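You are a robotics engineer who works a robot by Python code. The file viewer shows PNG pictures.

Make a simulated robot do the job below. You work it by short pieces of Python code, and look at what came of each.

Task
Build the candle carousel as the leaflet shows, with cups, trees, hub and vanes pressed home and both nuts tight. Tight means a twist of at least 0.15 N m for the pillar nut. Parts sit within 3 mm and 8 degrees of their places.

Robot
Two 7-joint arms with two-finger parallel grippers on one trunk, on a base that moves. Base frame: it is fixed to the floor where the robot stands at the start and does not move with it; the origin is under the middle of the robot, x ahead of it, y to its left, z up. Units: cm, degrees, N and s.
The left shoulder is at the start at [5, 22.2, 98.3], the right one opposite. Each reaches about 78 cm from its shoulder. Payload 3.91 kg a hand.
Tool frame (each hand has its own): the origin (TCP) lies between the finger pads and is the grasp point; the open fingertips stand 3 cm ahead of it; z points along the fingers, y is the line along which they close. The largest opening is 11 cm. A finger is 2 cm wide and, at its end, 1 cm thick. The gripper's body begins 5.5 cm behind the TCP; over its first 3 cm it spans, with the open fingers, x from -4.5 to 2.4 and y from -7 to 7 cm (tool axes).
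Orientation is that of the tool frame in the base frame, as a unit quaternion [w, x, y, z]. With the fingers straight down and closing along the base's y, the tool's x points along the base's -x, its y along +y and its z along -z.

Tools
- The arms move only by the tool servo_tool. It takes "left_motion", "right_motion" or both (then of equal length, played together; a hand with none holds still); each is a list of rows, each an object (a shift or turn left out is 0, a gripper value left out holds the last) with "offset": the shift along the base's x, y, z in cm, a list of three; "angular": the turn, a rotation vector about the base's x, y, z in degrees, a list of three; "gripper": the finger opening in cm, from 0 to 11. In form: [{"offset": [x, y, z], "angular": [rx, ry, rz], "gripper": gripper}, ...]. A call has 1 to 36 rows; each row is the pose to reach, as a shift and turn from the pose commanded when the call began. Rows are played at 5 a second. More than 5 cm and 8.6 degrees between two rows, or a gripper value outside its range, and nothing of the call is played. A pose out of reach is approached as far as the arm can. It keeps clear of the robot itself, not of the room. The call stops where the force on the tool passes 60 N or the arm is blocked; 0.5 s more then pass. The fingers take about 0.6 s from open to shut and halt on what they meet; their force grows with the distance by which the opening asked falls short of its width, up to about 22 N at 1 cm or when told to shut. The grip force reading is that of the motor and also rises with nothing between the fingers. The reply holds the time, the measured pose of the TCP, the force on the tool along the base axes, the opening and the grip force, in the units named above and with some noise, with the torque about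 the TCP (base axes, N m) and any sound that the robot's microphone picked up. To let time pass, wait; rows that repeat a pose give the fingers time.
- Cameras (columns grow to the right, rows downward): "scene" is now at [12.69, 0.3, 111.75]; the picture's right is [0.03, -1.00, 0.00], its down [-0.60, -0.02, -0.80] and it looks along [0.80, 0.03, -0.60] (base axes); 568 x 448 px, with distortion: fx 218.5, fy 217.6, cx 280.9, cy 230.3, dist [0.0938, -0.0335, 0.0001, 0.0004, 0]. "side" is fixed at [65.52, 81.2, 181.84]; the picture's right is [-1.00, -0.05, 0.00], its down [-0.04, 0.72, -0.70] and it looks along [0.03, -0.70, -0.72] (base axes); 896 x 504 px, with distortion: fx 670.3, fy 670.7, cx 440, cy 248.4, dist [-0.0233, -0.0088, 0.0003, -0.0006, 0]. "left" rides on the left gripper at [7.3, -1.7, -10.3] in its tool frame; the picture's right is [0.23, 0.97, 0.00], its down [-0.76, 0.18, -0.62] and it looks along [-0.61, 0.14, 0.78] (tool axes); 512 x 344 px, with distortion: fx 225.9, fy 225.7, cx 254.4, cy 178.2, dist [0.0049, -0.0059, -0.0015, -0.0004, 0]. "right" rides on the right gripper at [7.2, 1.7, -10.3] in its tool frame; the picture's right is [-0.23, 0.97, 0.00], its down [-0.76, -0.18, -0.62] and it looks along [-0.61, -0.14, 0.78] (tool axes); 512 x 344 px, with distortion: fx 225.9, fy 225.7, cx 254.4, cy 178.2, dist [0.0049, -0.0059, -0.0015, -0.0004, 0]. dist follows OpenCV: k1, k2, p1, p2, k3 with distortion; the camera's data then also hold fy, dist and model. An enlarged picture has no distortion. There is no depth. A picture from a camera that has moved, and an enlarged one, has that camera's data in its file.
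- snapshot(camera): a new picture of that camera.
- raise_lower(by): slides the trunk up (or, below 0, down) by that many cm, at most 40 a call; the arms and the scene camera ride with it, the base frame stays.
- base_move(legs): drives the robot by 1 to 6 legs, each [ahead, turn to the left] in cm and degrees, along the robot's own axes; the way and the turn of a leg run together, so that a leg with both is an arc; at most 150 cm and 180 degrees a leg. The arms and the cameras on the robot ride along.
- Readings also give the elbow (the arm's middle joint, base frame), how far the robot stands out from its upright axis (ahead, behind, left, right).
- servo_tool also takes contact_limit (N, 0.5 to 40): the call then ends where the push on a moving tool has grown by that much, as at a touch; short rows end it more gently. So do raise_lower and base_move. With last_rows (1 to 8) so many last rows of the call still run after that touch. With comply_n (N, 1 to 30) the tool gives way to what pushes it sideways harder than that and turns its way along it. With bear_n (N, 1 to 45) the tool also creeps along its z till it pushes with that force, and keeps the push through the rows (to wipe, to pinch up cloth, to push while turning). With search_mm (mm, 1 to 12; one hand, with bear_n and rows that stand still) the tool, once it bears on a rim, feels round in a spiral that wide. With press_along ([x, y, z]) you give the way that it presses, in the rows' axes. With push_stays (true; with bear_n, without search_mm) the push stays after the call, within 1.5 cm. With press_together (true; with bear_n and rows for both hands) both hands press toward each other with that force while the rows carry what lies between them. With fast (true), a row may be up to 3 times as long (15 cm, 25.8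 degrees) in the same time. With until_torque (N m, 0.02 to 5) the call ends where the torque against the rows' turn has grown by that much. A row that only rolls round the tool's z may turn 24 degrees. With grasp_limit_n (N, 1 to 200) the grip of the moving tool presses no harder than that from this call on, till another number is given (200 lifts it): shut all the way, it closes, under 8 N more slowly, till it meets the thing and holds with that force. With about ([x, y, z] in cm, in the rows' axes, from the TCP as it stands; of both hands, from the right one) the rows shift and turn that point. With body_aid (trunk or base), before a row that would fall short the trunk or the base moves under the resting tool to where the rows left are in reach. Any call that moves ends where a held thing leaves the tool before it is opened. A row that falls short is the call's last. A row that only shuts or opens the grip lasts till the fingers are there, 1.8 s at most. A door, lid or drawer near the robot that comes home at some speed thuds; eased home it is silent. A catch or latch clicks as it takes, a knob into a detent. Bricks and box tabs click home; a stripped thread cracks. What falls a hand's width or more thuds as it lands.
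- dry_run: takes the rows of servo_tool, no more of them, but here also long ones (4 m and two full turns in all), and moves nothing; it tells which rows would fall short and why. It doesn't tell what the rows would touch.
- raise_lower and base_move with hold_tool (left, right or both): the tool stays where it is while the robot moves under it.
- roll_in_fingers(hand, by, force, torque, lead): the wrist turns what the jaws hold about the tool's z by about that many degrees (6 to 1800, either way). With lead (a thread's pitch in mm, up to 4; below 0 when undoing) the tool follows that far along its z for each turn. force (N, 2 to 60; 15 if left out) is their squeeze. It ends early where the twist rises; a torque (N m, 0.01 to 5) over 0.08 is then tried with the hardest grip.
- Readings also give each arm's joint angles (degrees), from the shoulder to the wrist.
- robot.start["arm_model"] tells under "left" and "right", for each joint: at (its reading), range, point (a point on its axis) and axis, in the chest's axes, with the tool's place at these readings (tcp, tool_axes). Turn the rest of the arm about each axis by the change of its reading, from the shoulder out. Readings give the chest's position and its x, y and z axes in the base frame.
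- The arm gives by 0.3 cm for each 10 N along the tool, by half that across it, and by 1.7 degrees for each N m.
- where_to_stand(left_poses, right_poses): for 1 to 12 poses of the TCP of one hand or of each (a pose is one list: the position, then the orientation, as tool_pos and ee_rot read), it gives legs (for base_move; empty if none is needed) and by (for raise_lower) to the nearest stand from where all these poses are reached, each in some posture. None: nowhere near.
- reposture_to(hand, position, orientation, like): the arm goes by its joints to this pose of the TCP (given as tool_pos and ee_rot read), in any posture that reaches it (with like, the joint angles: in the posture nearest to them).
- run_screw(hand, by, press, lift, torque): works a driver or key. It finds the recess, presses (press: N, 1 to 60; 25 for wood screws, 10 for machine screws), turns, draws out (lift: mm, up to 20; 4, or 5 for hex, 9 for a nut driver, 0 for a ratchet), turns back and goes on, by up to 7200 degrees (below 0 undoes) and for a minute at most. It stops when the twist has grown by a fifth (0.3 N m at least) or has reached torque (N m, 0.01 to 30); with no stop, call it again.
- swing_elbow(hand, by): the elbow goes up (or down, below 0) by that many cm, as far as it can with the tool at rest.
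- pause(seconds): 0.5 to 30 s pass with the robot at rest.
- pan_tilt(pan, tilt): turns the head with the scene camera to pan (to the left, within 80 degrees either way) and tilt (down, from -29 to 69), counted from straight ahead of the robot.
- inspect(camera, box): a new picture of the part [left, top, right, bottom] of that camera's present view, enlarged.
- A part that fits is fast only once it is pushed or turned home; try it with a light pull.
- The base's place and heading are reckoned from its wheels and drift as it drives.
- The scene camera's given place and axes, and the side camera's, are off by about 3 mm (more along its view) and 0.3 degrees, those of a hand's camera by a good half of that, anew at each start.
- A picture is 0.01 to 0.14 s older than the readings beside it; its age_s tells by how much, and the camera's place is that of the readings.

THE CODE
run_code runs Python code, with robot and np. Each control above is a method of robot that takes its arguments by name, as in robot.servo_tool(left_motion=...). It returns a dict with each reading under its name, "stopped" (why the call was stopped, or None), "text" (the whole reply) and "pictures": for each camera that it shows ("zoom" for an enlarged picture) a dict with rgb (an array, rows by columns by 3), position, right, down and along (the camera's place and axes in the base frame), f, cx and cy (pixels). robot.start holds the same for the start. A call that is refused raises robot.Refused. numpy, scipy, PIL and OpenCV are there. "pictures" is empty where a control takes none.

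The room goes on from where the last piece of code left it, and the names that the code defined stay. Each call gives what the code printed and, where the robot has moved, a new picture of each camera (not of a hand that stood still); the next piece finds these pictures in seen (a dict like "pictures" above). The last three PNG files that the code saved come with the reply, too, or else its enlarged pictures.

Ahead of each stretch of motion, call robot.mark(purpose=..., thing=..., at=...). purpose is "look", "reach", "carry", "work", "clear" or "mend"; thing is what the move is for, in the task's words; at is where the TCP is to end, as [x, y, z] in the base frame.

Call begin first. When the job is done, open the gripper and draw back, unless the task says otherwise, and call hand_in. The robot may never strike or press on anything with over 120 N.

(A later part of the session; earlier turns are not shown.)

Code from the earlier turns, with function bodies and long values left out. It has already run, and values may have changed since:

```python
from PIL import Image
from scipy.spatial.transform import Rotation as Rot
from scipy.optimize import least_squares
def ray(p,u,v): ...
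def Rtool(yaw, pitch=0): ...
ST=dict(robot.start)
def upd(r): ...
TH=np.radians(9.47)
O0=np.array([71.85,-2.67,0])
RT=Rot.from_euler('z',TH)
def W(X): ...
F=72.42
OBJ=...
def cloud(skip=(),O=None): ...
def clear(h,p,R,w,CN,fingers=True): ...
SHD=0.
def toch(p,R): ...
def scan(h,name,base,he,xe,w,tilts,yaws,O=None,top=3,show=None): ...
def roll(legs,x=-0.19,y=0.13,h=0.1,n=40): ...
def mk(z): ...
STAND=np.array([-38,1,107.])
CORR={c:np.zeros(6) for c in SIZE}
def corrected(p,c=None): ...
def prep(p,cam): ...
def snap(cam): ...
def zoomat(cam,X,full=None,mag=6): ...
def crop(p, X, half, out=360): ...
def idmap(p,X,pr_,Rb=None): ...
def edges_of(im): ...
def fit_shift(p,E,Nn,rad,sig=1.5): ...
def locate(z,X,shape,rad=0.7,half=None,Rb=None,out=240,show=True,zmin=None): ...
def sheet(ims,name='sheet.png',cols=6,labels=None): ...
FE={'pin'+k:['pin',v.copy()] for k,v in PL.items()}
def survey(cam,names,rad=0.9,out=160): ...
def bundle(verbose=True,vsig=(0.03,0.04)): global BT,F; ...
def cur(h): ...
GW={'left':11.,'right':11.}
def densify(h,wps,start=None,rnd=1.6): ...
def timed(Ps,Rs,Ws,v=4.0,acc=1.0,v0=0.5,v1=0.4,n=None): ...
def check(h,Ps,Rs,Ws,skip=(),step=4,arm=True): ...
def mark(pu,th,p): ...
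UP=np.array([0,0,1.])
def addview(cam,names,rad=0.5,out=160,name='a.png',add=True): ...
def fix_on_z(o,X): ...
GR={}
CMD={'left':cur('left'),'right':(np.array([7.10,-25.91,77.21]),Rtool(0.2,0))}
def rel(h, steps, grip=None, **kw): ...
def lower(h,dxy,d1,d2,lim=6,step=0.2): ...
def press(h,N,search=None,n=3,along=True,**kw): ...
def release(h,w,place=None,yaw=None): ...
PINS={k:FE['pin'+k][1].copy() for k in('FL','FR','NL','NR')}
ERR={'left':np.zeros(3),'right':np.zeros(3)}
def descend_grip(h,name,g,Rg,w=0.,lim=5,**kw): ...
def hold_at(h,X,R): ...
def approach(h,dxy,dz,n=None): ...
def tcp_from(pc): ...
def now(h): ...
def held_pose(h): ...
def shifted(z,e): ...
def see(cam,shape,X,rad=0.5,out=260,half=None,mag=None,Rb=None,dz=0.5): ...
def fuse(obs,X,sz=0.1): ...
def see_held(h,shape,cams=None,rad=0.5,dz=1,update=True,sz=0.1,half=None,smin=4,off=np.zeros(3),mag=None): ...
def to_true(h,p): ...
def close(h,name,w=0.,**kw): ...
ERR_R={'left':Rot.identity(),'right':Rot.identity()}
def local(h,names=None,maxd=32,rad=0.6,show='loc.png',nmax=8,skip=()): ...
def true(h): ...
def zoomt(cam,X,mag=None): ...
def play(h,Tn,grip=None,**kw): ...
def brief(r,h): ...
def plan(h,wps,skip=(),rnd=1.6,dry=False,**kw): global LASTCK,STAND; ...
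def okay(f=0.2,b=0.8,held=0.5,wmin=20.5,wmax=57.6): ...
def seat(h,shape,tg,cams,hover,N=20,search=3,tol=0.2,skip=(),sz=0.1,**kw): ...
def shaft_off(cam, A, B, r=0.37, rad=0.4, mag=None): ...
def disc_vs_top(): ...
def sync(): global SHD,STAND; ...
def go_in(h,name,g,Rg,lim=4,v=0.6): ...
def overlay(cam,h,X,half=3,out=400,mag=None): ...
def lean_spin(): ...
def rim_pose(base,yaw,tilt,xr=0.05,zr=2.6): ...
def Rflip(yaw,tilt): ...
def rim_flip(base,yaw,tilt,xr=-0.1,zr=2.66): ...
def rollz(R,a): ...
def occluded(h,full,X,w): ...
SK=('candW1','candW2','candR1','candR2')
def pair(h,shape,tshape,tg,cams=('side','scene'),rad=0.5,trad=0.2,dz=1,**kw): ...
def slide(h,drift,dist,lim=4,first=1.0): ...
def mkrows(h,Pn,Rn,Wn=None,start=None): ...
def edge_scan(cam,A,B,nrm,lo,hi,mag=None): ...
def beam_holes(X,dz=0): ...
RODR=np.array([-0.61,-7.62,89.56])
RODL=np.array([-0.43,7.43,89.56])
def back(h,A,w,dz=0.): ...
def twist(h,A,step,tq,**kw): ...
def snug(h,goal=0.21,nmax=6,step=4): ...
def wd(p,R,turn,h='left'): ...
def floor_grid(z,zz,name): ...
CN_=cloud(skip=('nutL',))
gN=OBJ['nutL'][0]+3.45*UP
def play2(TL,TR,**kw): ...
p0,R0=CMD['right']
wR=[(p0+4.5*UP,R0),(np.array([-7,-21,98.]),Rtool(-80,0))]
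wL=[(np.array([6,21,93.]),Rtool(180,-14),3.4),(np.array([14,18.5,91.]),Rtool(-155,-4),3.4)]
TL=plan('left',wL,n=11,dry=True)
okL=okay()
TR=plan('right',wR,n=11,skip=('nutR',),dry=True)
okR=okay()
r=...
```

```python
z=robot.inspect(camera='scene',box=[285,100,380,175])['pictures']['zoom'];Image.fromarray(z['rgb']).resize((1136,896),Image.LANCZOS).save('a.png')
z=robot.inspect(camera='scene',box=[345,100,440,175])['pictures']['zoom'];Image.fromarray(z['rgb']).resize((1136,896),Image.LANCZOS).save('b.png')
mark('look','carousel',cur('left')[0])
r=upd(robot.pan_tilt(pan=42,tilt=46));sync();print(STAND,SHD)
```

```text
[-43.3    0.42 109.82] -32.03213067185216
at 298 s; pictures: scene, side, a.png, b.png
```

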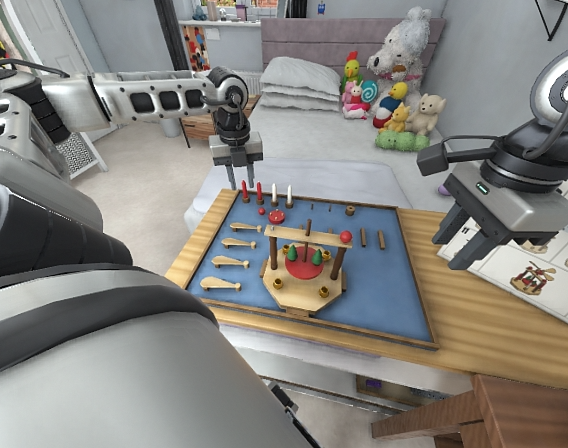

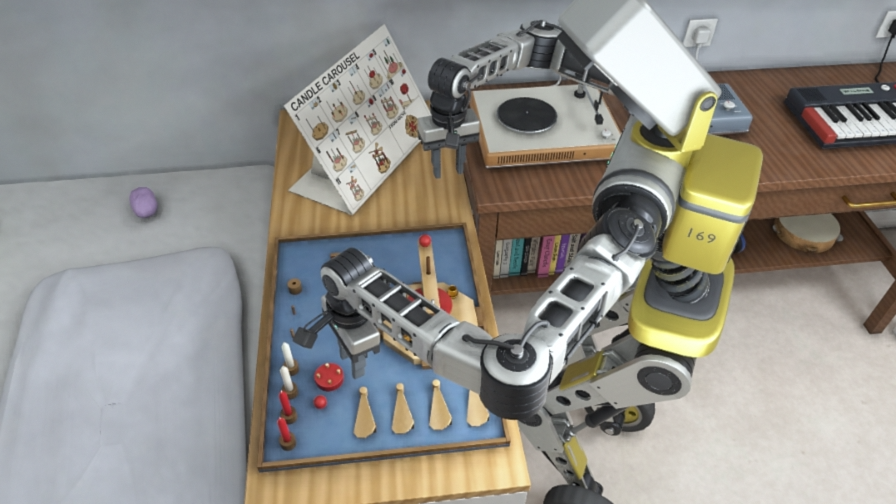

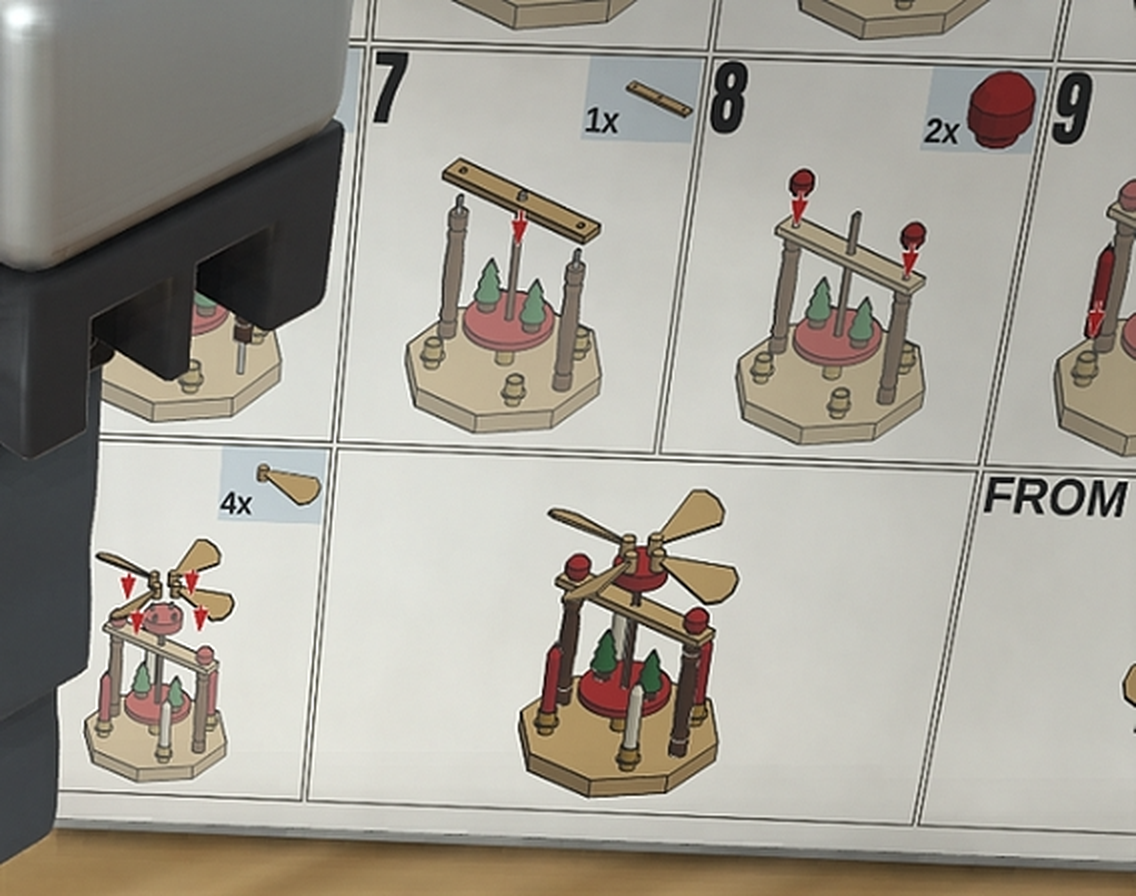

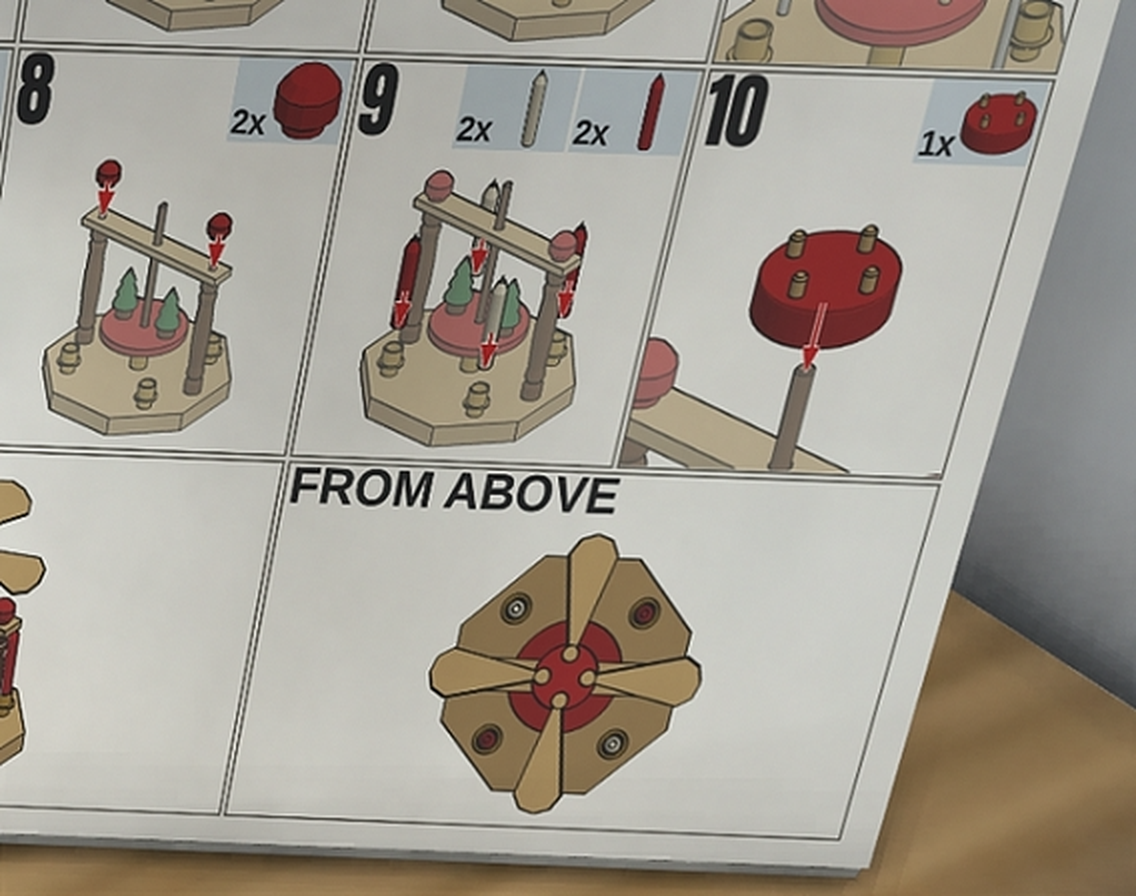

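```python
RT_S,O0_S=RT,O0.copy()
def prep(p,cam):
    p=dict(p);p['cam']=cam;Rt,Oo=(RT_S,O0_S) if cam=='side' else (RT,O0)
    Rm=np.c_[p['right'],p['down'],p['along']];U,_,Vt=np.linalg.svd(Rm)
    p['R0']=Rt.inv().as_matrix()@(U@Vt);p['pos0']=Rt.inv().apply(np.array(p['position'],float)-Oo);return corrected(p)
FE.pop('nutR',None);FE['rodL']=('rodtop',RODL)
def gather(cam,names,rad=1.0,mag=6):
    obs=[];full=snap(cam)
    for n in names:
        sh,X=FE[n];z=zoomat(cam,X+[0,0,{'cand':5,'rodtop':0}.get(sh,1.0)],full,mag=mag)
        if z is None: continue
        o=locate(z,X,sh,rad,out=200);o['n']=n;obs.append(o)
    return obs
oS=gather('scene',list(FE));sheet([o['im'] for o in oS],'a.png',7,[o['n'] for o in oS])
for o in oS: print(o['n'],round(o['sc'],1),o['sh'].round(2))
```

```text
nutL 6.2 [0.69 0.  ]
hub 9.8 [0.66 0.08]
vane1 9.4 [0.6  0.04]
vane2 10.2 [0.54 0.02]
vane3 10.9 [ 0.49 -0.02]
vane4 10.9 [ 0.43 -0.04]
candR1 11.1 [0.76 0.  ]
candR2 10.6 [0.76 0.09]
candW1 9.1 [0.72 0.04]
candW2 9.1 [0.72 0.09]
cupFR 10.4 [0.55 0.28]
cupNR 9.2 [0.35 0.25]
cupFL 10.0 [0.58 0.13]
cupNL 10.3 [0.38 0.08]
holdcandR1 6.6 [0.77 0.03]
holdcandR2 6.0 [0.75 0.05]
holdcandW1 6.4 [0.72 0.1 ]
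holdcandW2 6.5 [0.69 0.13]
holdspin 10.5 [0.73 0.16]
rodL 7.1 [0.46 0.02]
at 298 s; pictures: a.png
```

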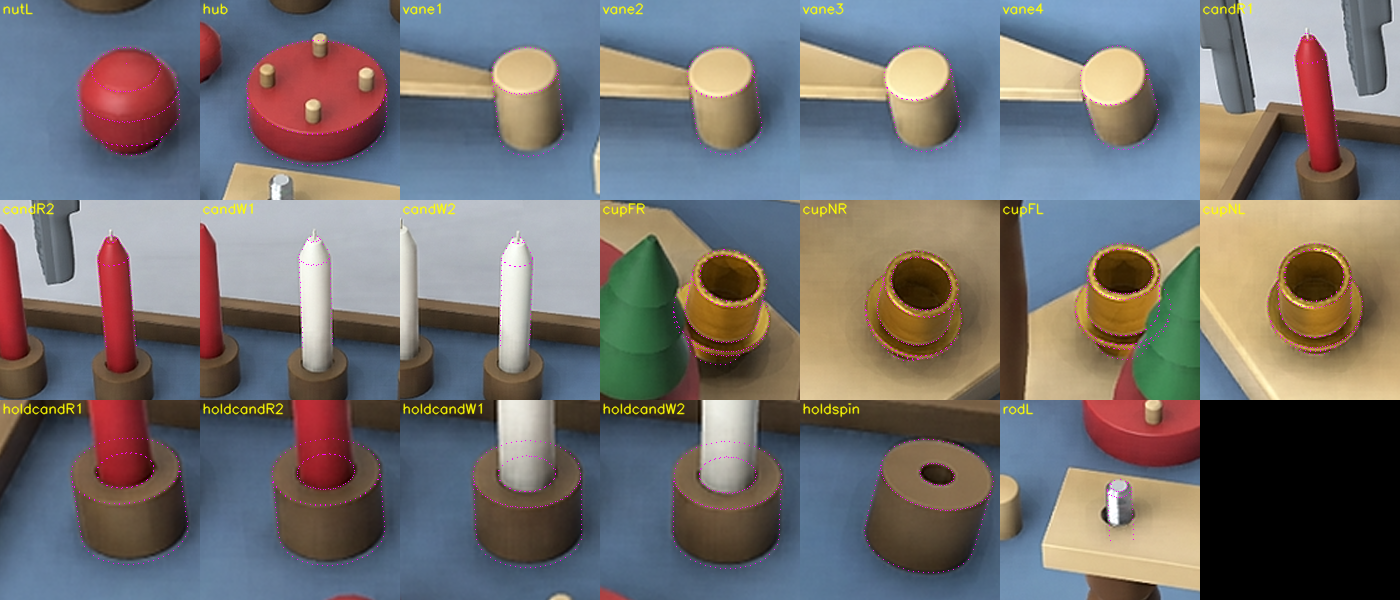

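```python
def fit_cam(obs,piv,sig=(0.5,0.5,0.1,0.1,0.1,1.0)):
    def res(x,raw=False,ob=obs):
        Rr=Rot.from_rotvec(np.radians(x[3:]));e=[]
        for o in ob:
            a,d=ray(o['p'],*o['uv']);a=piv+x[:3]+Rr.apply(a-piv);d=Rr.apply(d);v=FE[o['n']][1]+o['mid']-a;e.append(v-d*(v@d))
        e=np.array(e)
        return e if raw else np.r_[e.ravel()/0.04,x/np.array(sig)]
    s=least_squares(res,np.zeros(6),loss='soft_l1',f_scale=1.5);return s.x,res
fixed=[o for o in oS if not o['n'].startswith(('cup','rod','cand'))]
piv=oS[0]['p']['position']
x,res=fit_cam(fixed,piv);print(x,piv)
for o,e in zip(oS,res(x,True,oS)): print(o['n'],e.round(2))
# side camera on what it can see of the carousel
for n in ['cupNR','cupFR','cupNL','cupFL']:
    see('side','cup',FE[n][1],0.4,dz=1);print('     was',FE[n][1])
Xn,o=see('side','nut',OBJ['nutR'][0],0.4,dz=1)
```

```text
[-0.04  0.1   0.02  0.08 -0.05  0.53] [-32.21  -0.44 121.84]
nutL [-0.03  0.   -0.03]
hub [0.01 0.01 0.01]
vane1 [ 0.01 -0.01  0.01]
vane2 [ 0.01 -0.01  0.01]
vane3 [-0.01  0.   -0.01]
vane4 [-0.01 -0.01 -0.01]
candR1 [-0.02  0.   -0.02]
candR2 [0.01 0.03 0.03]
candW1 [-0.02 -0.   -0.02]
candW2 [-0.    0.01 -0.  ]
cupFR [0.11 0.07 0.08]
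cupNR [ 0.11 -0.03  0.07]
cupFL [0.03 0.08 0.04]
cupNL [ 0.03 -0.02  0.02]
holdcandR1 [-0.    0.01  0.  ]
holdcandR2 [0.   0.01 0.  ]
holdcandW1 [ 0.02 -0.    0.02]
holdcandW2 [ 0.02 -0.01  0.03]
holdspin [-0.02  0.01 -0.03]
rodL [-0.01  0.01 -0.01]
  seen side cup [-5.92 -5.25 74.76] sc 8.5
     was [-5.86 -5.33 74.76]
  seen side cup [ 4.63 -5.86 74.75] sc 2.1
     was [ 4.79 -5.37 74.75]
  seen side cup [-5.42  5.22 74.76] sc 1.9
     was [-5.81  5.3  74.76]
  seen side cup [ 4.8   5.18 74.75] sc 4.2
     was [ 4.84  5.27 74.75]
  seen side nut [-0.6  -7.52 88.63] sc 5.6
at 298 s; pictures: 1707_zoom.png, 1709_zoom.png, 1711_zoom.png
```

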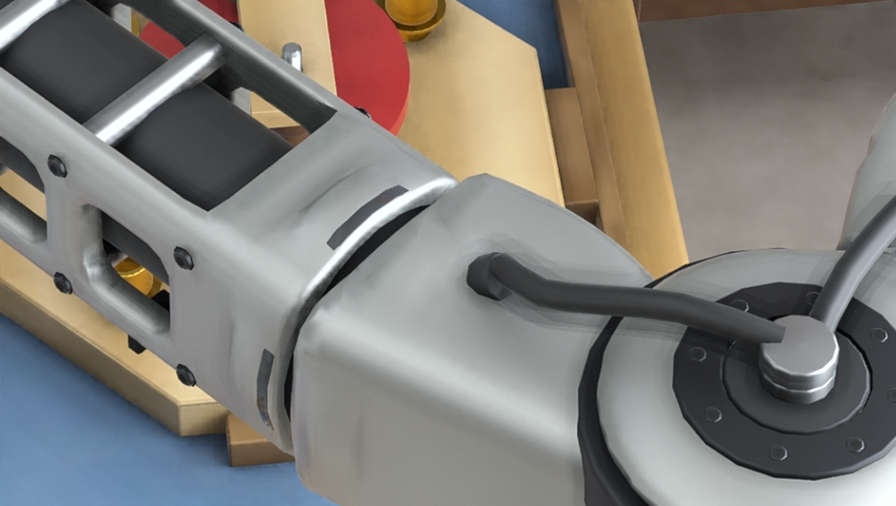

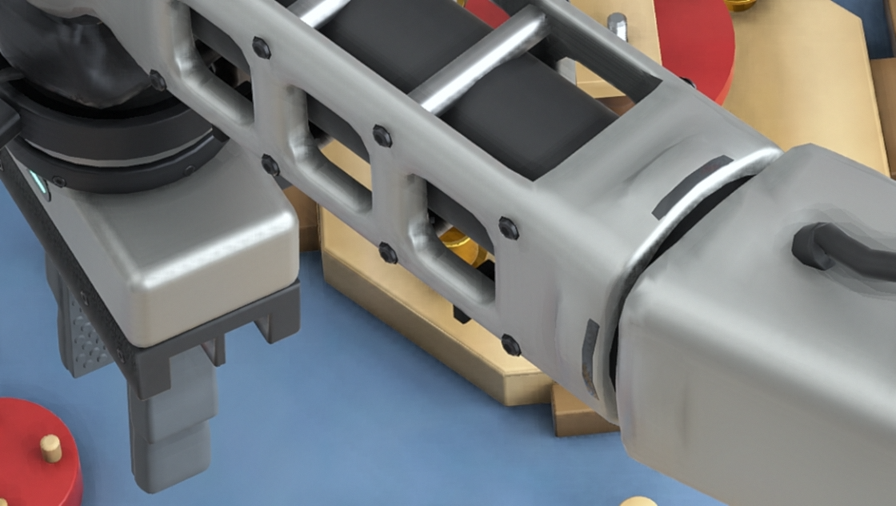

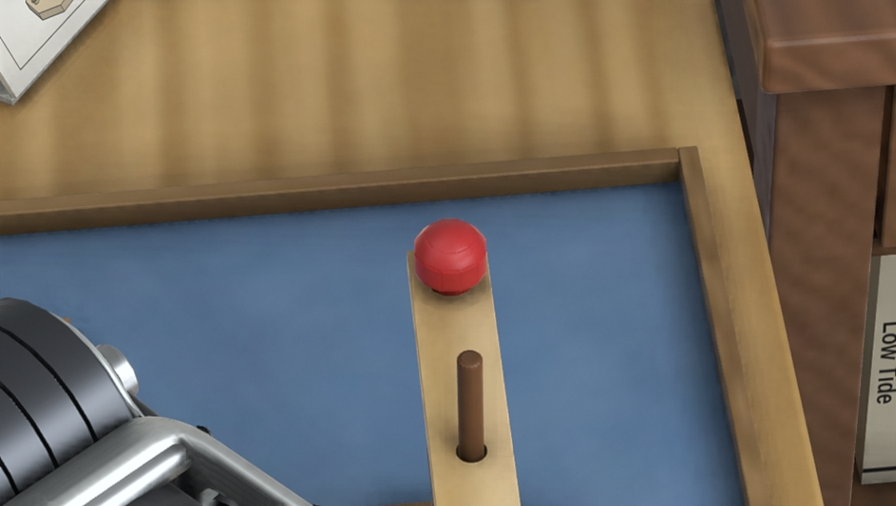

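```python
Rz=Rot.from_euler('z',x[5],degrees=True);t=np.r_[x[:2],0]
O0=W(piv-Rz.inv().apply(piv+t));RT=RT*Rz.inv();TH=TH-np.radians(x[5])
pc=snap('scene');CORR['scene']=CORR['scene']+np.r_[pc['R0'].T@np.array([0,0,x[2]]),pc['R0'].T@np.array([x[3],x[4],0])]
sync();print(STAND,SHD)
for hh in ('left','right'): CMD[hh]=cur(hh);ERR[hh]=np.zeros(3);ERR_R[hh]=Rot.identity()
new={}
for n in ['cupNR','cupFR','cupNL','cupFL']: new[n]=see('scene','cup',FE[n][1],0.4,dz=1)[0]
C0=np.mean(list(new.values()),0);ang=np.mean([np.degrees(np.arctan2((v-C0)[1],(v-C0)[0]))%90-45 for v in new.values()]);print(C0,ang,[np.linalg.norm((v-C0)[:2]).round(2) for v in new.values()])
for n,k,m in [('cupNR','NR','cupF'),('cupFR','FR','cupR'),('cupNL','NL','cupL'),('cupFL','FL','cupM')]:
    FE[n]=('cup',new[n]);PINS[k]=new[n].copy();OBJ[m][0]=new[n].copy()
for n in ['nutL','hub','vane1','candR1','candW2','rodL']: print(n,see('scene',FE[n][0],FE[n][1],0.4,dz=1)[0]-FE[n][1])
h='left';local(h,maxd=40,skip=SK,show=None)
Rg=Rtool(-143,0);gN=OBJ['nutL'][0]+3.45*UP
tgt=gN-ERR[h]
Tn=plan(h,[(tgt+np.array([-1.5,0,9.5]),Rg,3.4),(tgt+np.array([-0.1,0,6]),Rg,3.4),(tgt+2.6*UP,Rg,3.4)],skip=('nutL',),dry=True)
if okay():
    mark('reach','nut',gN);r=play(h,Tn);local(h,maxd=40,skip=SK,show='a.png');print(true(h)[0]-gN)
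```

```text
[-43.35   0.42 109.82] -31.502226450699176
  seen scene cup [-6.01 -5.29 74.76] sc 9.2
  seen scene cup [ 4.63 -5.42 74.75] sc 9.9
  seen scene cup [-5.86  5.32 74.76] sc 10.4
  seen scene cup [ 4.76  5.18 74.75] sc 9.4
[-0.62 -0.05 74.75] -0.7439331141998125 [np.float64(7.52), np.float64(7.51), np.float64(7.51), np.float64(7.51)]
  seen scene nut [21.6  16.24 72.7 ] sc 5.6
nutL [0.08 0.01 0.  ]
  seen scene hub [19.84 10.83 72.7 ] sc 9.1
hub [ 0. -0.  0.]
  seen scene vane [13.5  14.98 72.64] sc 8.2
vane1 [ 0. -0.  0.]
  seen scene cand [27.2  23.43 72.77] sc 11.0
candR1 [ 0. -0.  0.]
  seen scene cand [27.08  7.79 72.75] sc 9.2
candW2 [-0.05  0.02  0.  ]
  seen scene rodtop [-0.43  7.43 89.56] sc 7.7
rodL [ 0. -0.  0.]
local left [-0.07  0.22 -0.09  0.13  0.09  0.04] {'vane1': 0.01, 'nutL': 0.04, 'vane2': 0.02, 'hub': 0.05, 'holdcandW1': 0.02, 'holdcandW2': 0.02} dropped []
check {'f': (1.51, 'tip', 'hub', 1.0), 'b': (2.59, 'rail', 'candW1', 1.0), 'held': (9,), 'arm': (9,), 'w': (40.4, 50.5)} 0.0 [91.0, 62.0, -117.0, 69.0, -80.0, 66.0, 73.0] rows 7
dry: every row is in reach
t 300.2 left [21.73 15.95 78.83] yaw -142.9 tilt 0.0 F [ 0.4 -0.1  0.3] M [ 0.   -0.04  0.02] open 3.44 grip 0.2 q [89, 62, -114, 68, -81, 67, 74]
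   miss [ 0.14 -0.06  0.03]
local left [-0.03  0.24 -0.23  0.01 -0.02 -0.05] {'nutL': 0.04, 'holdcandR2': 0.02, 'holdcandW1': 0.01} dropped []
[ 0.28 -0.12  2.59]
at 300 s; pictures: scene, left, side, a.png
```

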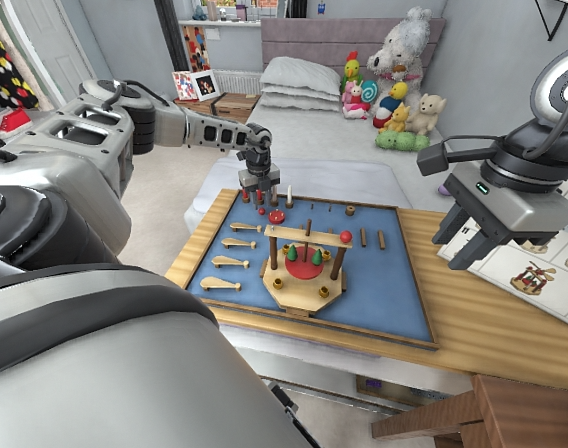

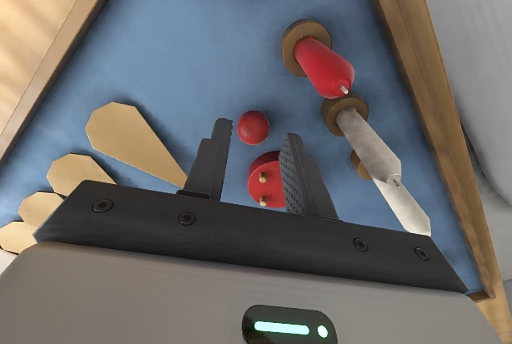

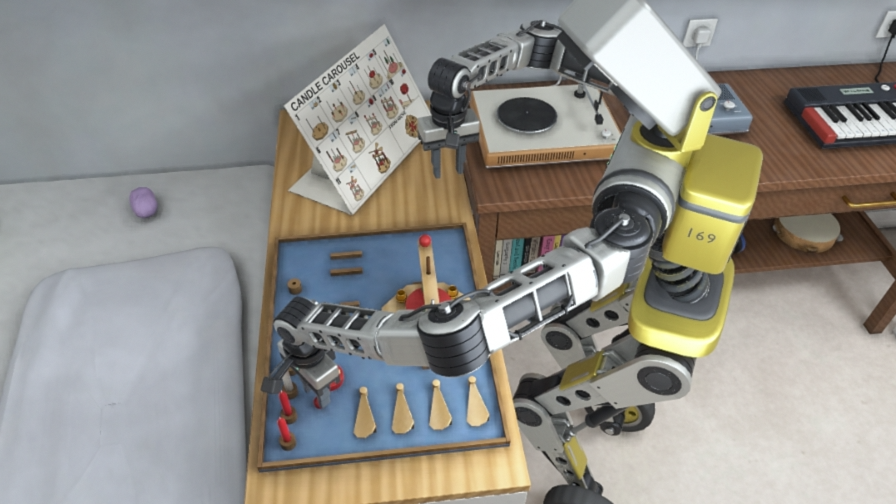

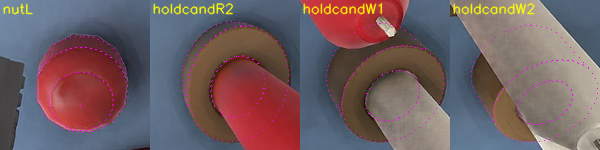

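```python
Xn,o=see(h,'nut',OBJ['nutL'][0],0.4,dz=1);OBJ['nutL'][0]=np.r_[Xn[:2],F];gN=OBJ['nutL'][0]+3.45*UP
ok=descend_grip(h,'nutL',gN,Rg,lim=3)
print(true(h)[0]-gN)
if ok:
    a,ims=see_held(h,'nut',['left'],dz=1,update=False)
    c0=OBJ['nutL'][0]+np.array([2,0,5])
    ims+=[crop(zoomt(c,c0,5),c0,8,500)['rgb'] for c in ['side','scene']]
    sheet(ims,'a.png')
```

```text
seen left nut [21.51 16.2  72.67] sc 6.9
check {'f': (0.72, 'tip', 'hub', 0.57), 'b': (0.7, 'rail', 'candW1', 1.0), 'held': (9,), 'arm': (9,), 'w': (50.5, 50.9)} 0.0 [86.0, 61.0, -115.0, 67.0, -80.0, 63.0, 73.0] rows 6
t 301.8 left [21.42 15.93 76.25] yaw -142.9 tilt 0.0 F [-0.3  0.2  0.1] M [0.   0.01 0.01] open 3.44 grip 0.0 q [86, 60, -114, 67, -80, 64, 73]
   miss [ 0.11 -0.17  0.03]
t 302.4 left [21.42 15.93 76.25] yaw -142.9 tilt 0.0 F [ 0.3  0.1 -0.3] M [-0.04  0.01  0.01] open 2.24 grip 21.9 q [86, 60, -114, 67, -80, 64, 73]
local left [ 0.16  0.39 -0.26 -0.19  0.13  0.03] {'candR2': 0.03, 'candW1': 0.06, 'holdcandR2': 0.03, 'holdcandW1': 0.02, 'candW2': 0.03} dropped []
   in tool [0.02 0.05 3.4 ]
[-0.03  0.02 -0.05]
  seen left nut [21.49 16.25 72.67] sc 5.0
held [21.49 16.25 72.67] in tool [ 0.04 -0.    3.4 ] was [0.02 0.   3.4 ]
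at 302 s; pictures: scene, left, side, a.png
```

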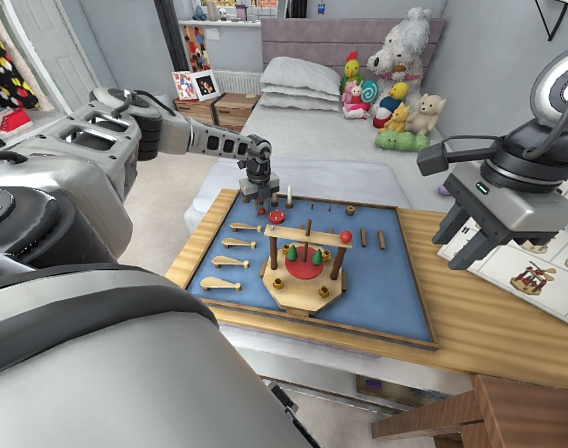

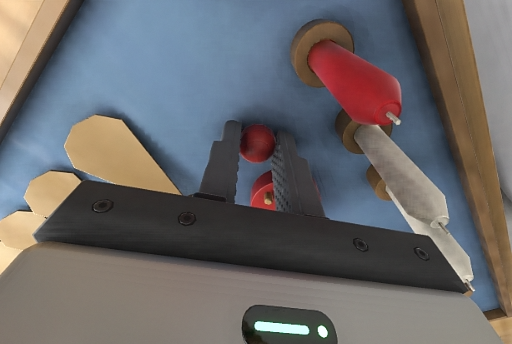

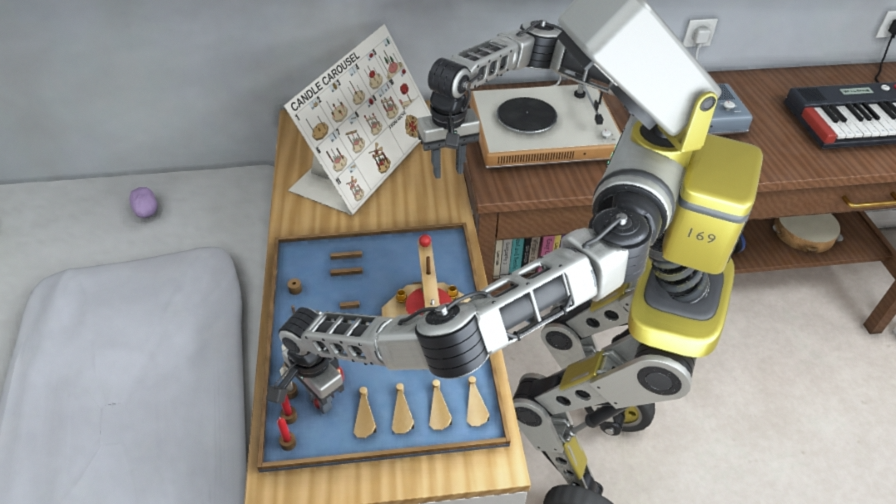

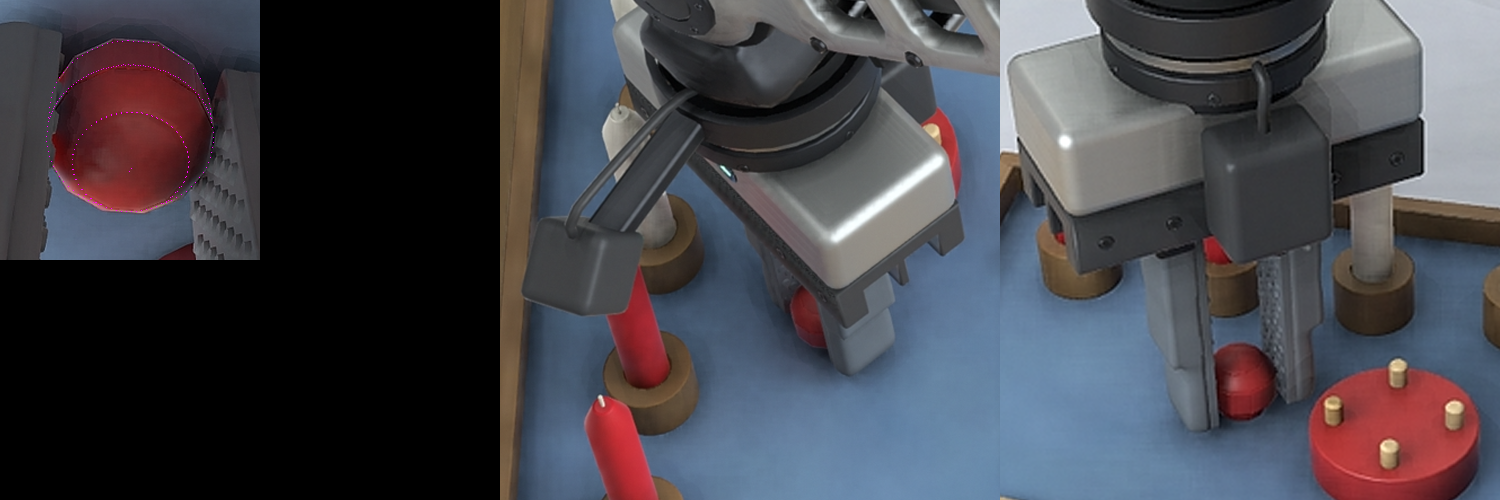

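```python
GR[h]=np.array([0.03,0,3.4]);p0,R0=CMD[h];E0=np.array([0.,0.25,-0.15])
for yaw in [-90,-30,0,20]:
    Rp=Rtool(yaw,0);pp=hold_at(h,RODL+0.9*UP,Rp)-E0
    Tn=plan(h,[(p0+np.array([-0.4,0,5]),R0),(np.array([11,12.5,95.]),Rtool((yaw-143)/2,0)),(pp+2.5*UP,Rtool(yaw-3,0)),(pp,Rp)],dry=True)
```

```text
check {'f': (0.83, 'tip', 'hub', 0.02), 'b': (0.7, 'rail', 'candW1', 0.0), 'held': (0.98, 'rodL', 1.0), 'arm': (9,), 'w': (28.9, 50.9)} 0.13 [146.0, 65.0, -147.0, 129.0, -75.0, 74.0, 172.0] rows 13
dry: every row is in reach
check {'f': (0.83, 'tip', 'hub', 0.01), 'b': (0.7, 'rail', 'candW1', 0.0), 'held': (0.99, 'rodL', 1.0), 'arm': (9,), 'w': (28.9, 50.9)} 14.19 [135.0, 65.0, -147.0, 101.0, -51.0, 75.0, 172.0] rows 19
dry: left hand would fall short: row 12, 13, 14, 15, 16, 17, 18, 19 (row 12: joint 7 at its end (1 is at the shoulder); short by 0.5 cm and 2.0 degrees; another posture of the arm reaches the last pose; with body_aid the robot looks for a place from which the rows are in reach)
check {'f': (0.83, 'tip', 'hub', 0.01), 'b': (0.7, 'rail', 'candW1', 0.0), 'held': (0.99, 'rodL', 1.0), 'arm': (9,), 'w': (28.9, 50.9)} 20.91 [125.0, 68.0, -147.0, 91.0, -37.0, 69.0, 172.0] rows 23
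dry: left hand would fall short: row 13, 14, 15, 16, 17, 18, 19, 20, 21, 22, 23 (row 13: joint 3, 7 at its end (1 is at the shoulder); short by 0.6 cm and 3.0 degrees; another posture of the arm reaches the last pose; with body_aid the robot looks for a place from which the rows are in reach)
check {'f': (0.83, 'tip', 'hub', 0.01), 'b': (0.7, 'rail', 'candW1', 0.0), 'held': (0.99, 'rodL', 1.0), 'arm': (9,), 'w': (28.9, 50.9)} 24.77 [134.0, 70.0, -132.0, 129.0, 101.0, -82.0, 104.0] rows 25
dry: left hand would fall short: row 13, 14, 15, 16, 17, 18, 19, 20, 21, 22, 23, 24, 25 (row 13: joint 3, 7 at its end (1 is at the shoulder); short by 0.6 cm and 3.0 degrees; another posture of the arm reaches the last pose; with body_aid the robot looks for a place from which the rows are in reach)
at 302 s; pictures: scene, side
```

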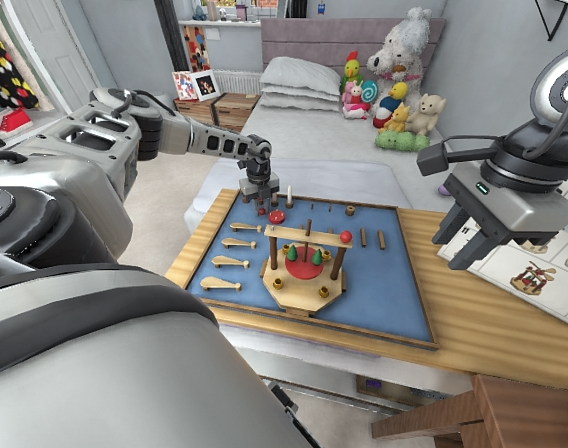

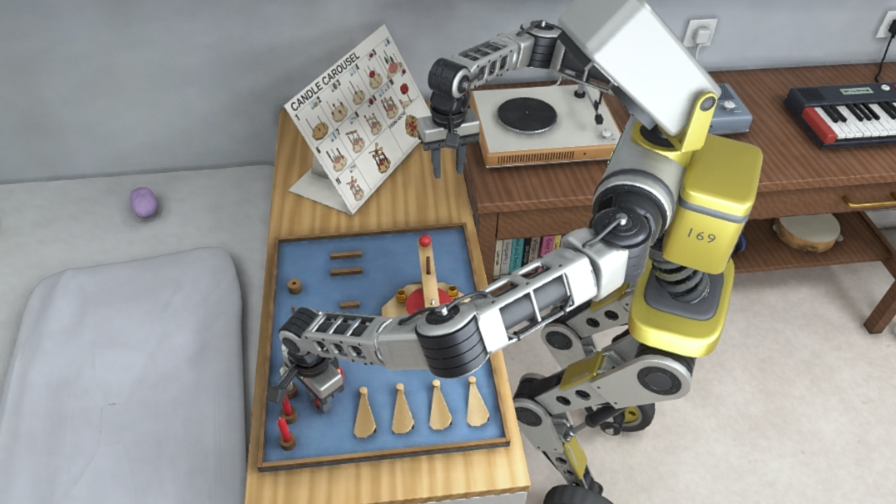

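```python
Rp=Rtool(-130,0);pp=hold_at(h,RODL+0.9*UP,Rp)-E0
Tn=plan(h,[(p0+np.array([-0.4,0,5]),R0),(np.array([10,12,95.]),Rtool(-135,0)),(pp+2.5*UP,Rp),(pp,Rp)],dry=True)
if okay(b=0.6):
    mark('carry','nut',hold_at(h,RODL-0.8*UP,Rp))
    r=play(h,Tn)
    FE['nutR']=('nut',np.array([-0.6,-7.56,88.62]))
    local(h,maxd=40,skip=SK+('rodL',),show='b.png')
    a,ims=see_held(h,'nut',['left'],dz=1,update=False)
    a,i2=see_held(h,'nut',['scene','side'],dz=1,update=False)
    ob=[see(c,'rodtop',RODL,0.3,dz=0)[1] for c in ['scene','side']]
    ims+=i2+[o['im'] for o in ob];sheet(ims,'a.png');print(held_pose(h)[0]-RODL)
```

```text
check {'f': (0.83, 'tip', 'hub', 0.02), 'b': (0.7, 'rail', 'candW1', 0.0), 'held': (0.99, 'rodL', 1.0), 'arm': (9,), 'w': (28.9, 50.9)} 0.0 [112.0, 74.0, -108.0, 129.0, -83.0, 89.0, 136.0] rows 13
dry: every row is in reach
t 305.4 left [-0.49  6.99 94.12] yaw -130.3 tilt -0.2 F [ 1.  -0.3  0.4] M [ 0.03 -0.01  0.02] open 2.24 grip 21.7 q [113, 73, -108, 129, -83, 89, 135]
   miss [-0.04 -0.17  0.11]
local left [-0.18  0.17 -0.16 -0.04  0.11 -0.15] {'cupFL': 0.02, 'cupNL': 0.03, 'cupFR': 0.02, 'cupNR': 0.03, 'vane4': 0.05} dropped []
  seen left nut [-0.5   7.11 90.64] sc 5.2
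held [-0.5   7.11 90.64] in tool [0.01 0.   3.4 ] was [0.03 0.   3.4 ]
  seen scene nut [-0.45  7.16 90.64] sc 3.4
  seen side nut [-0.39  7.23 90.64] sc 4.1
held [-0.39  7.22 90.64] in tool [0.17 0.01 3.4 ] was [0.03 0.   3.4 ]
  seen scene rodtop [-0.41  7.42 89.56] sc 7.5
  seen side rodtop [-0.42  7.4  89.56] sc 8.5
[-0.06 -0.3   1.08]
at 305 s; pictures: scene, left, side, b.png, a.png
```

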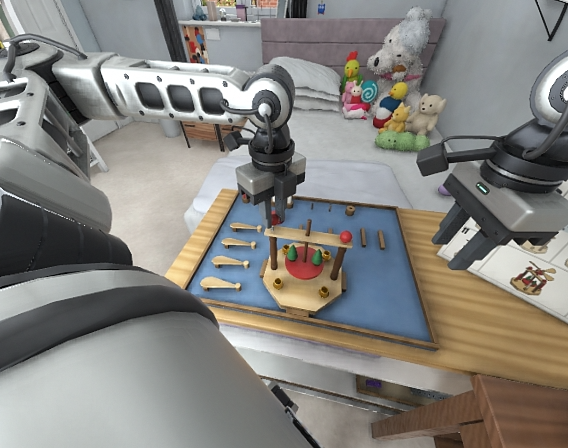

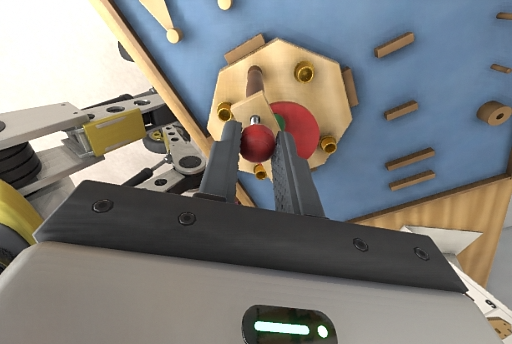

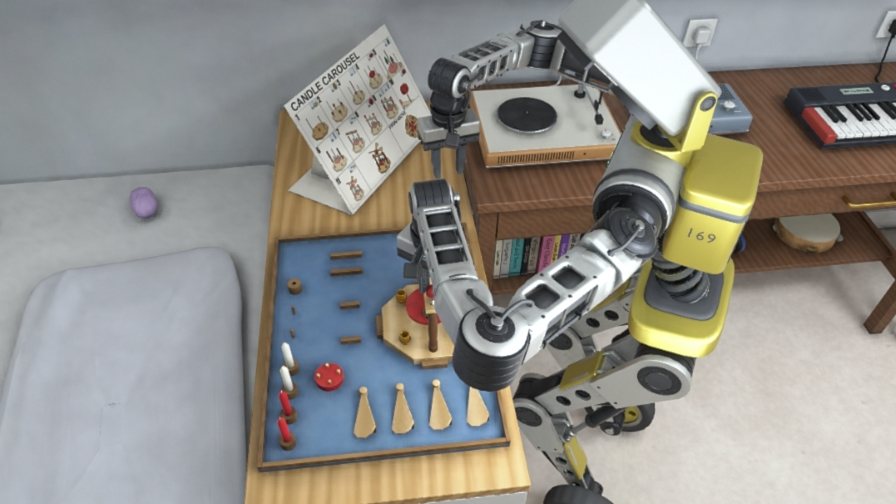

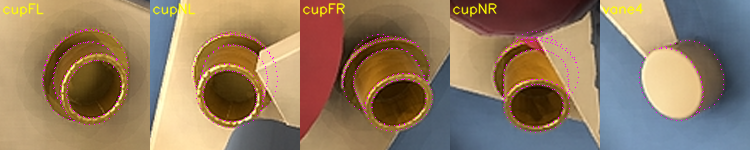

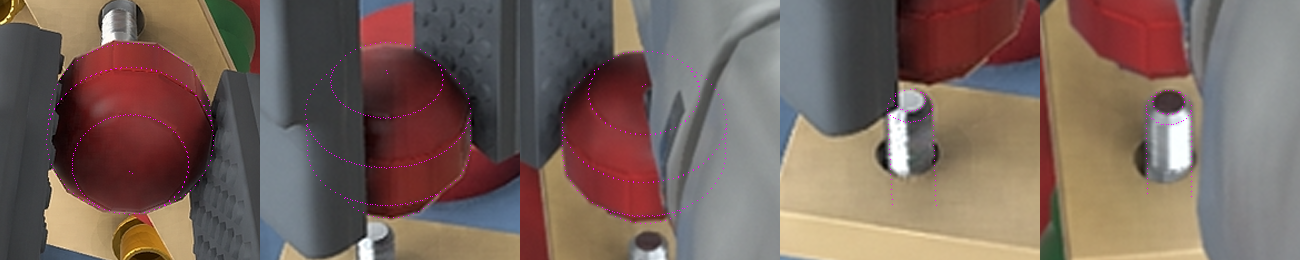

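```python
def nutpos():
    local(h,maxd=40,skip=SK+('rodL',),show=None)
    a0,i0=see_held(h,'nut',['left'],dz=1,update=False);a1,i1=see_held(h,'nut',['scene','side'],dz=1,update=False,smin=3)
    return (a0+a1)/2,i0+i1
RODL=np.array([-0.42,7.41,89.56])
r=approach(h,np.array([0.02,0.22]),0.7)
a,ims=nutpos();d=a-RODL;print('off',d)
if np.linalg.norm(d[:2])<0.13:
    r=lower(h,-d[:2]*0.6,0.25,1.15,lim=2.5,step=0.15)
    a,i2=nutpos();ims+=i2;print('off',a-RODL)
sheet(ims,'a.png')
```

```text
t 306.2 left [-0.49  7.18 93.49] yaw -129.9 tilt -0.1 F [-0.4  0.3 -0.6] M [-0.01  0.03  0.04] open 2.24 grip 22.0 q [112, 74, -109, 129, -84, 88, 136]
   miss [-0.06 -0.2   0.18]
local left [-0.2   0.16 -0.17  0.    0.1  -0.12] {'cupFL': 0.01, 'cupNL': 0.05, 'cupFR': 0.03, 'vane4': 0.06, 'cupNR': 0.02} dropped []
  seen left nut [-0.49  7.39 89.96] sc 5.3
held [-0.48  7.39 89.96] in tool [0.01 0.   3.4 ] was [0.03 0.   3.4 ]
  seen scene nut [-0.4   7.43 89.96] sc 3.4
  seen side nut [-0.36  7.44 89.96] sc 3.8
held [-0.37  7.44 89.94] in tool [0.13 0.06 3.42] was [0.03 0.   3.4 ]
off [-0.01  0.    0.39]
t 308.0 left [-0.37  7.08 92.78] yaw -129.9 tilt -0.1 F [-0.5  0.1 -0.2] M [-0.02  0.    0.  ] open 2.24 grip 21.6 q [111, 74, -109, 129, -85, 88, 136]
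   >> stopped in row 7 (left hand): the force on the tool changed by as much as was asked; the commanded pose now lies on the row's line, as far along as the tool got
   miss [ 0.05 -0.3   0.87]
local left [-0.15  0.24 -0.09  0.02  0.1  -0.12] {'cupFL': 0.01, 'cupNL': 0.05, 'vane4': 0.06, 'cupFR': 0.04, 'cupNR': 0.03} dropped []
  seen left nut [-0.52  7.41 89.29] sc 5.1
held [-0.52  7.41 89.29] in tool [0.01 0.   3.4 ] was [0.03 0.   3.4 ]
  seen scene nut [-0.4   7.51 89.29] sc 3.2
  seen side nut [-0.39  7.49 89.29] sc 3.9
held [-0.39  7.5  89.3 ] in tool [0.16 0.04 3.4 ] was [0.03 0.   3.4 ]
off [-0.03  0.05 -0.26]
at 308 s; pictures: scene, left, side, a.png
```

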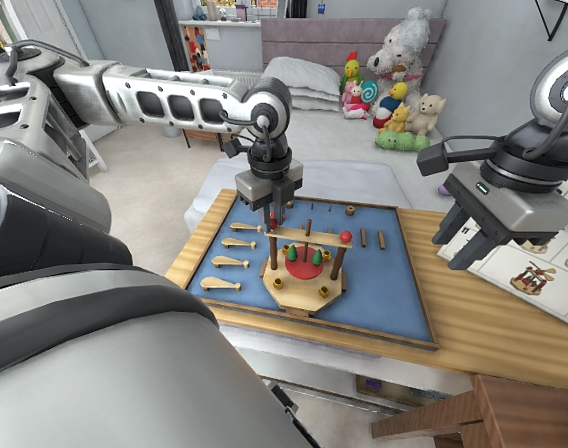

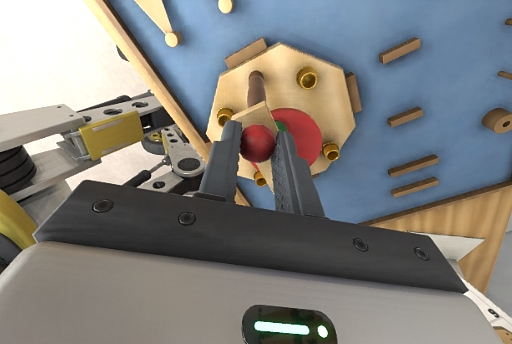

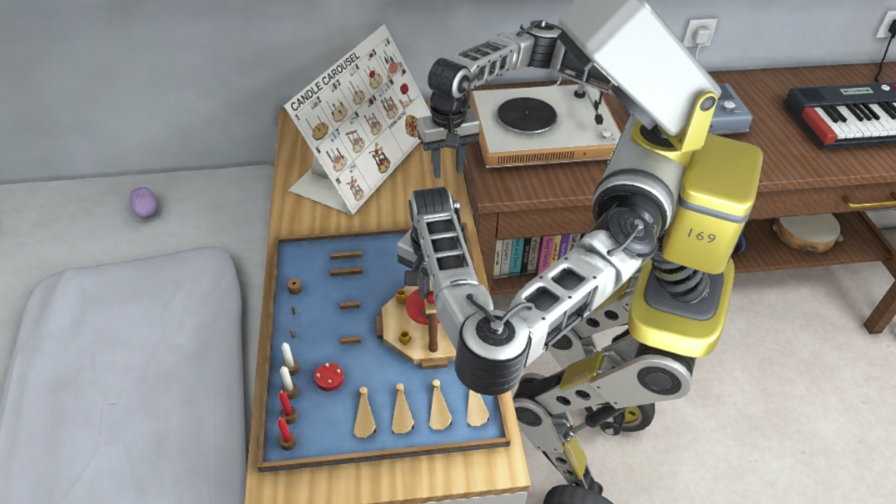

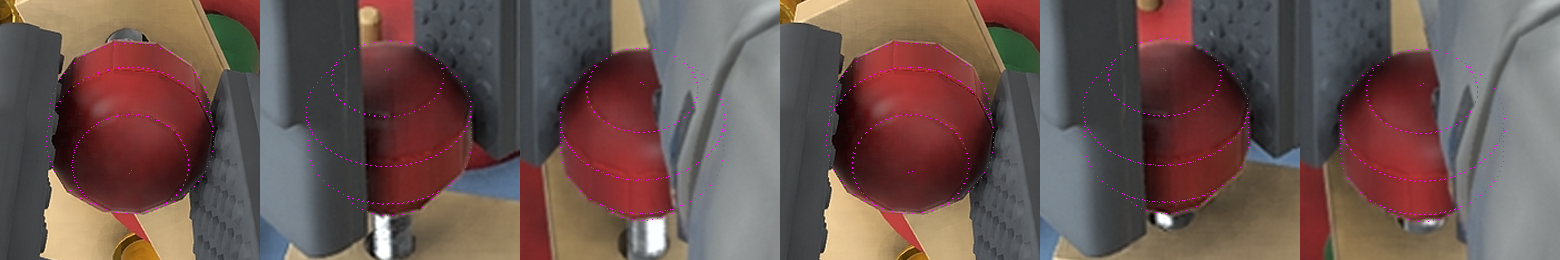

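```python
mark('work','nut',cur(h)[0]-0.5*UP)
def stroke(h,A,step,tq,bear=None):
    st=[step*0.45,step*0.8];rem=A-2*sum(st);n=int(np.ceil(rem/step));angs=np.cumsum(st+[rem/n]*n+st[::-1])
    rows=[{'offset':[0,0,0],'angular':[0,0,-float(a)]} for a in angs];q0=ST[h+'_joint angles'][6];kw=dict(bear_n=bear) if bear else {}
    r=upd(robot.servo_tool(**{h+'_motion':rows},until_torque=tq,**kw));CMD[h]=cur(h);brief(r,h);print('  turned',round(ST[h+'_joint angles'][6]-q0,1),'Mz',ST[h+'_torque'][2]);return r
r=stroke(h,285,18,0.08,bear=3)
a,ims=nutpos();print('off',a-RODL,held_pose(h)[0]);sheet(ims,'a.png')
```

```text
t 312.0 left [-0.44  7.22 92.14] yaw -55.1 tilt 0.3 F [2.3 0.1 2.8] M [ 0.05 -0.12  0.01] open 2.24 grip 21.4 q [94, 75, -92, 129, -88, 91, -150]
  turned -285.1 Mz 0.01
local left [-0.23 -0.02  0.02  0.09  0.17  0.17] {'cupNL': 0.06, 'vane3': 0.06, 'vane2': 0.02, 'cupNR': 0.02, 'vane1': 0.01, 'hub': 0.05} dropped []
  seen left nut [-0.37  7.4  88.87] sc 5.1
held [-0.37  7.4  88.87] in tool [0.02 0.02 3.4 ] was [0.03 0.   3.4 ]
  seen scene nut [-1.16  7.73 88.87] sc 2.2
  seen side nut [-0.84  7.43 88.87] sc 2.0
held [-0.39  7.4  88.87] in tool [0.03 0.   3.4 ] was [0.03 0.   3.4 ]
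off [ 0.04 -0.01 -0.69] [-0.39  7.4  88.87]
at 312 s; pictures: scene, left, side, a.png
```

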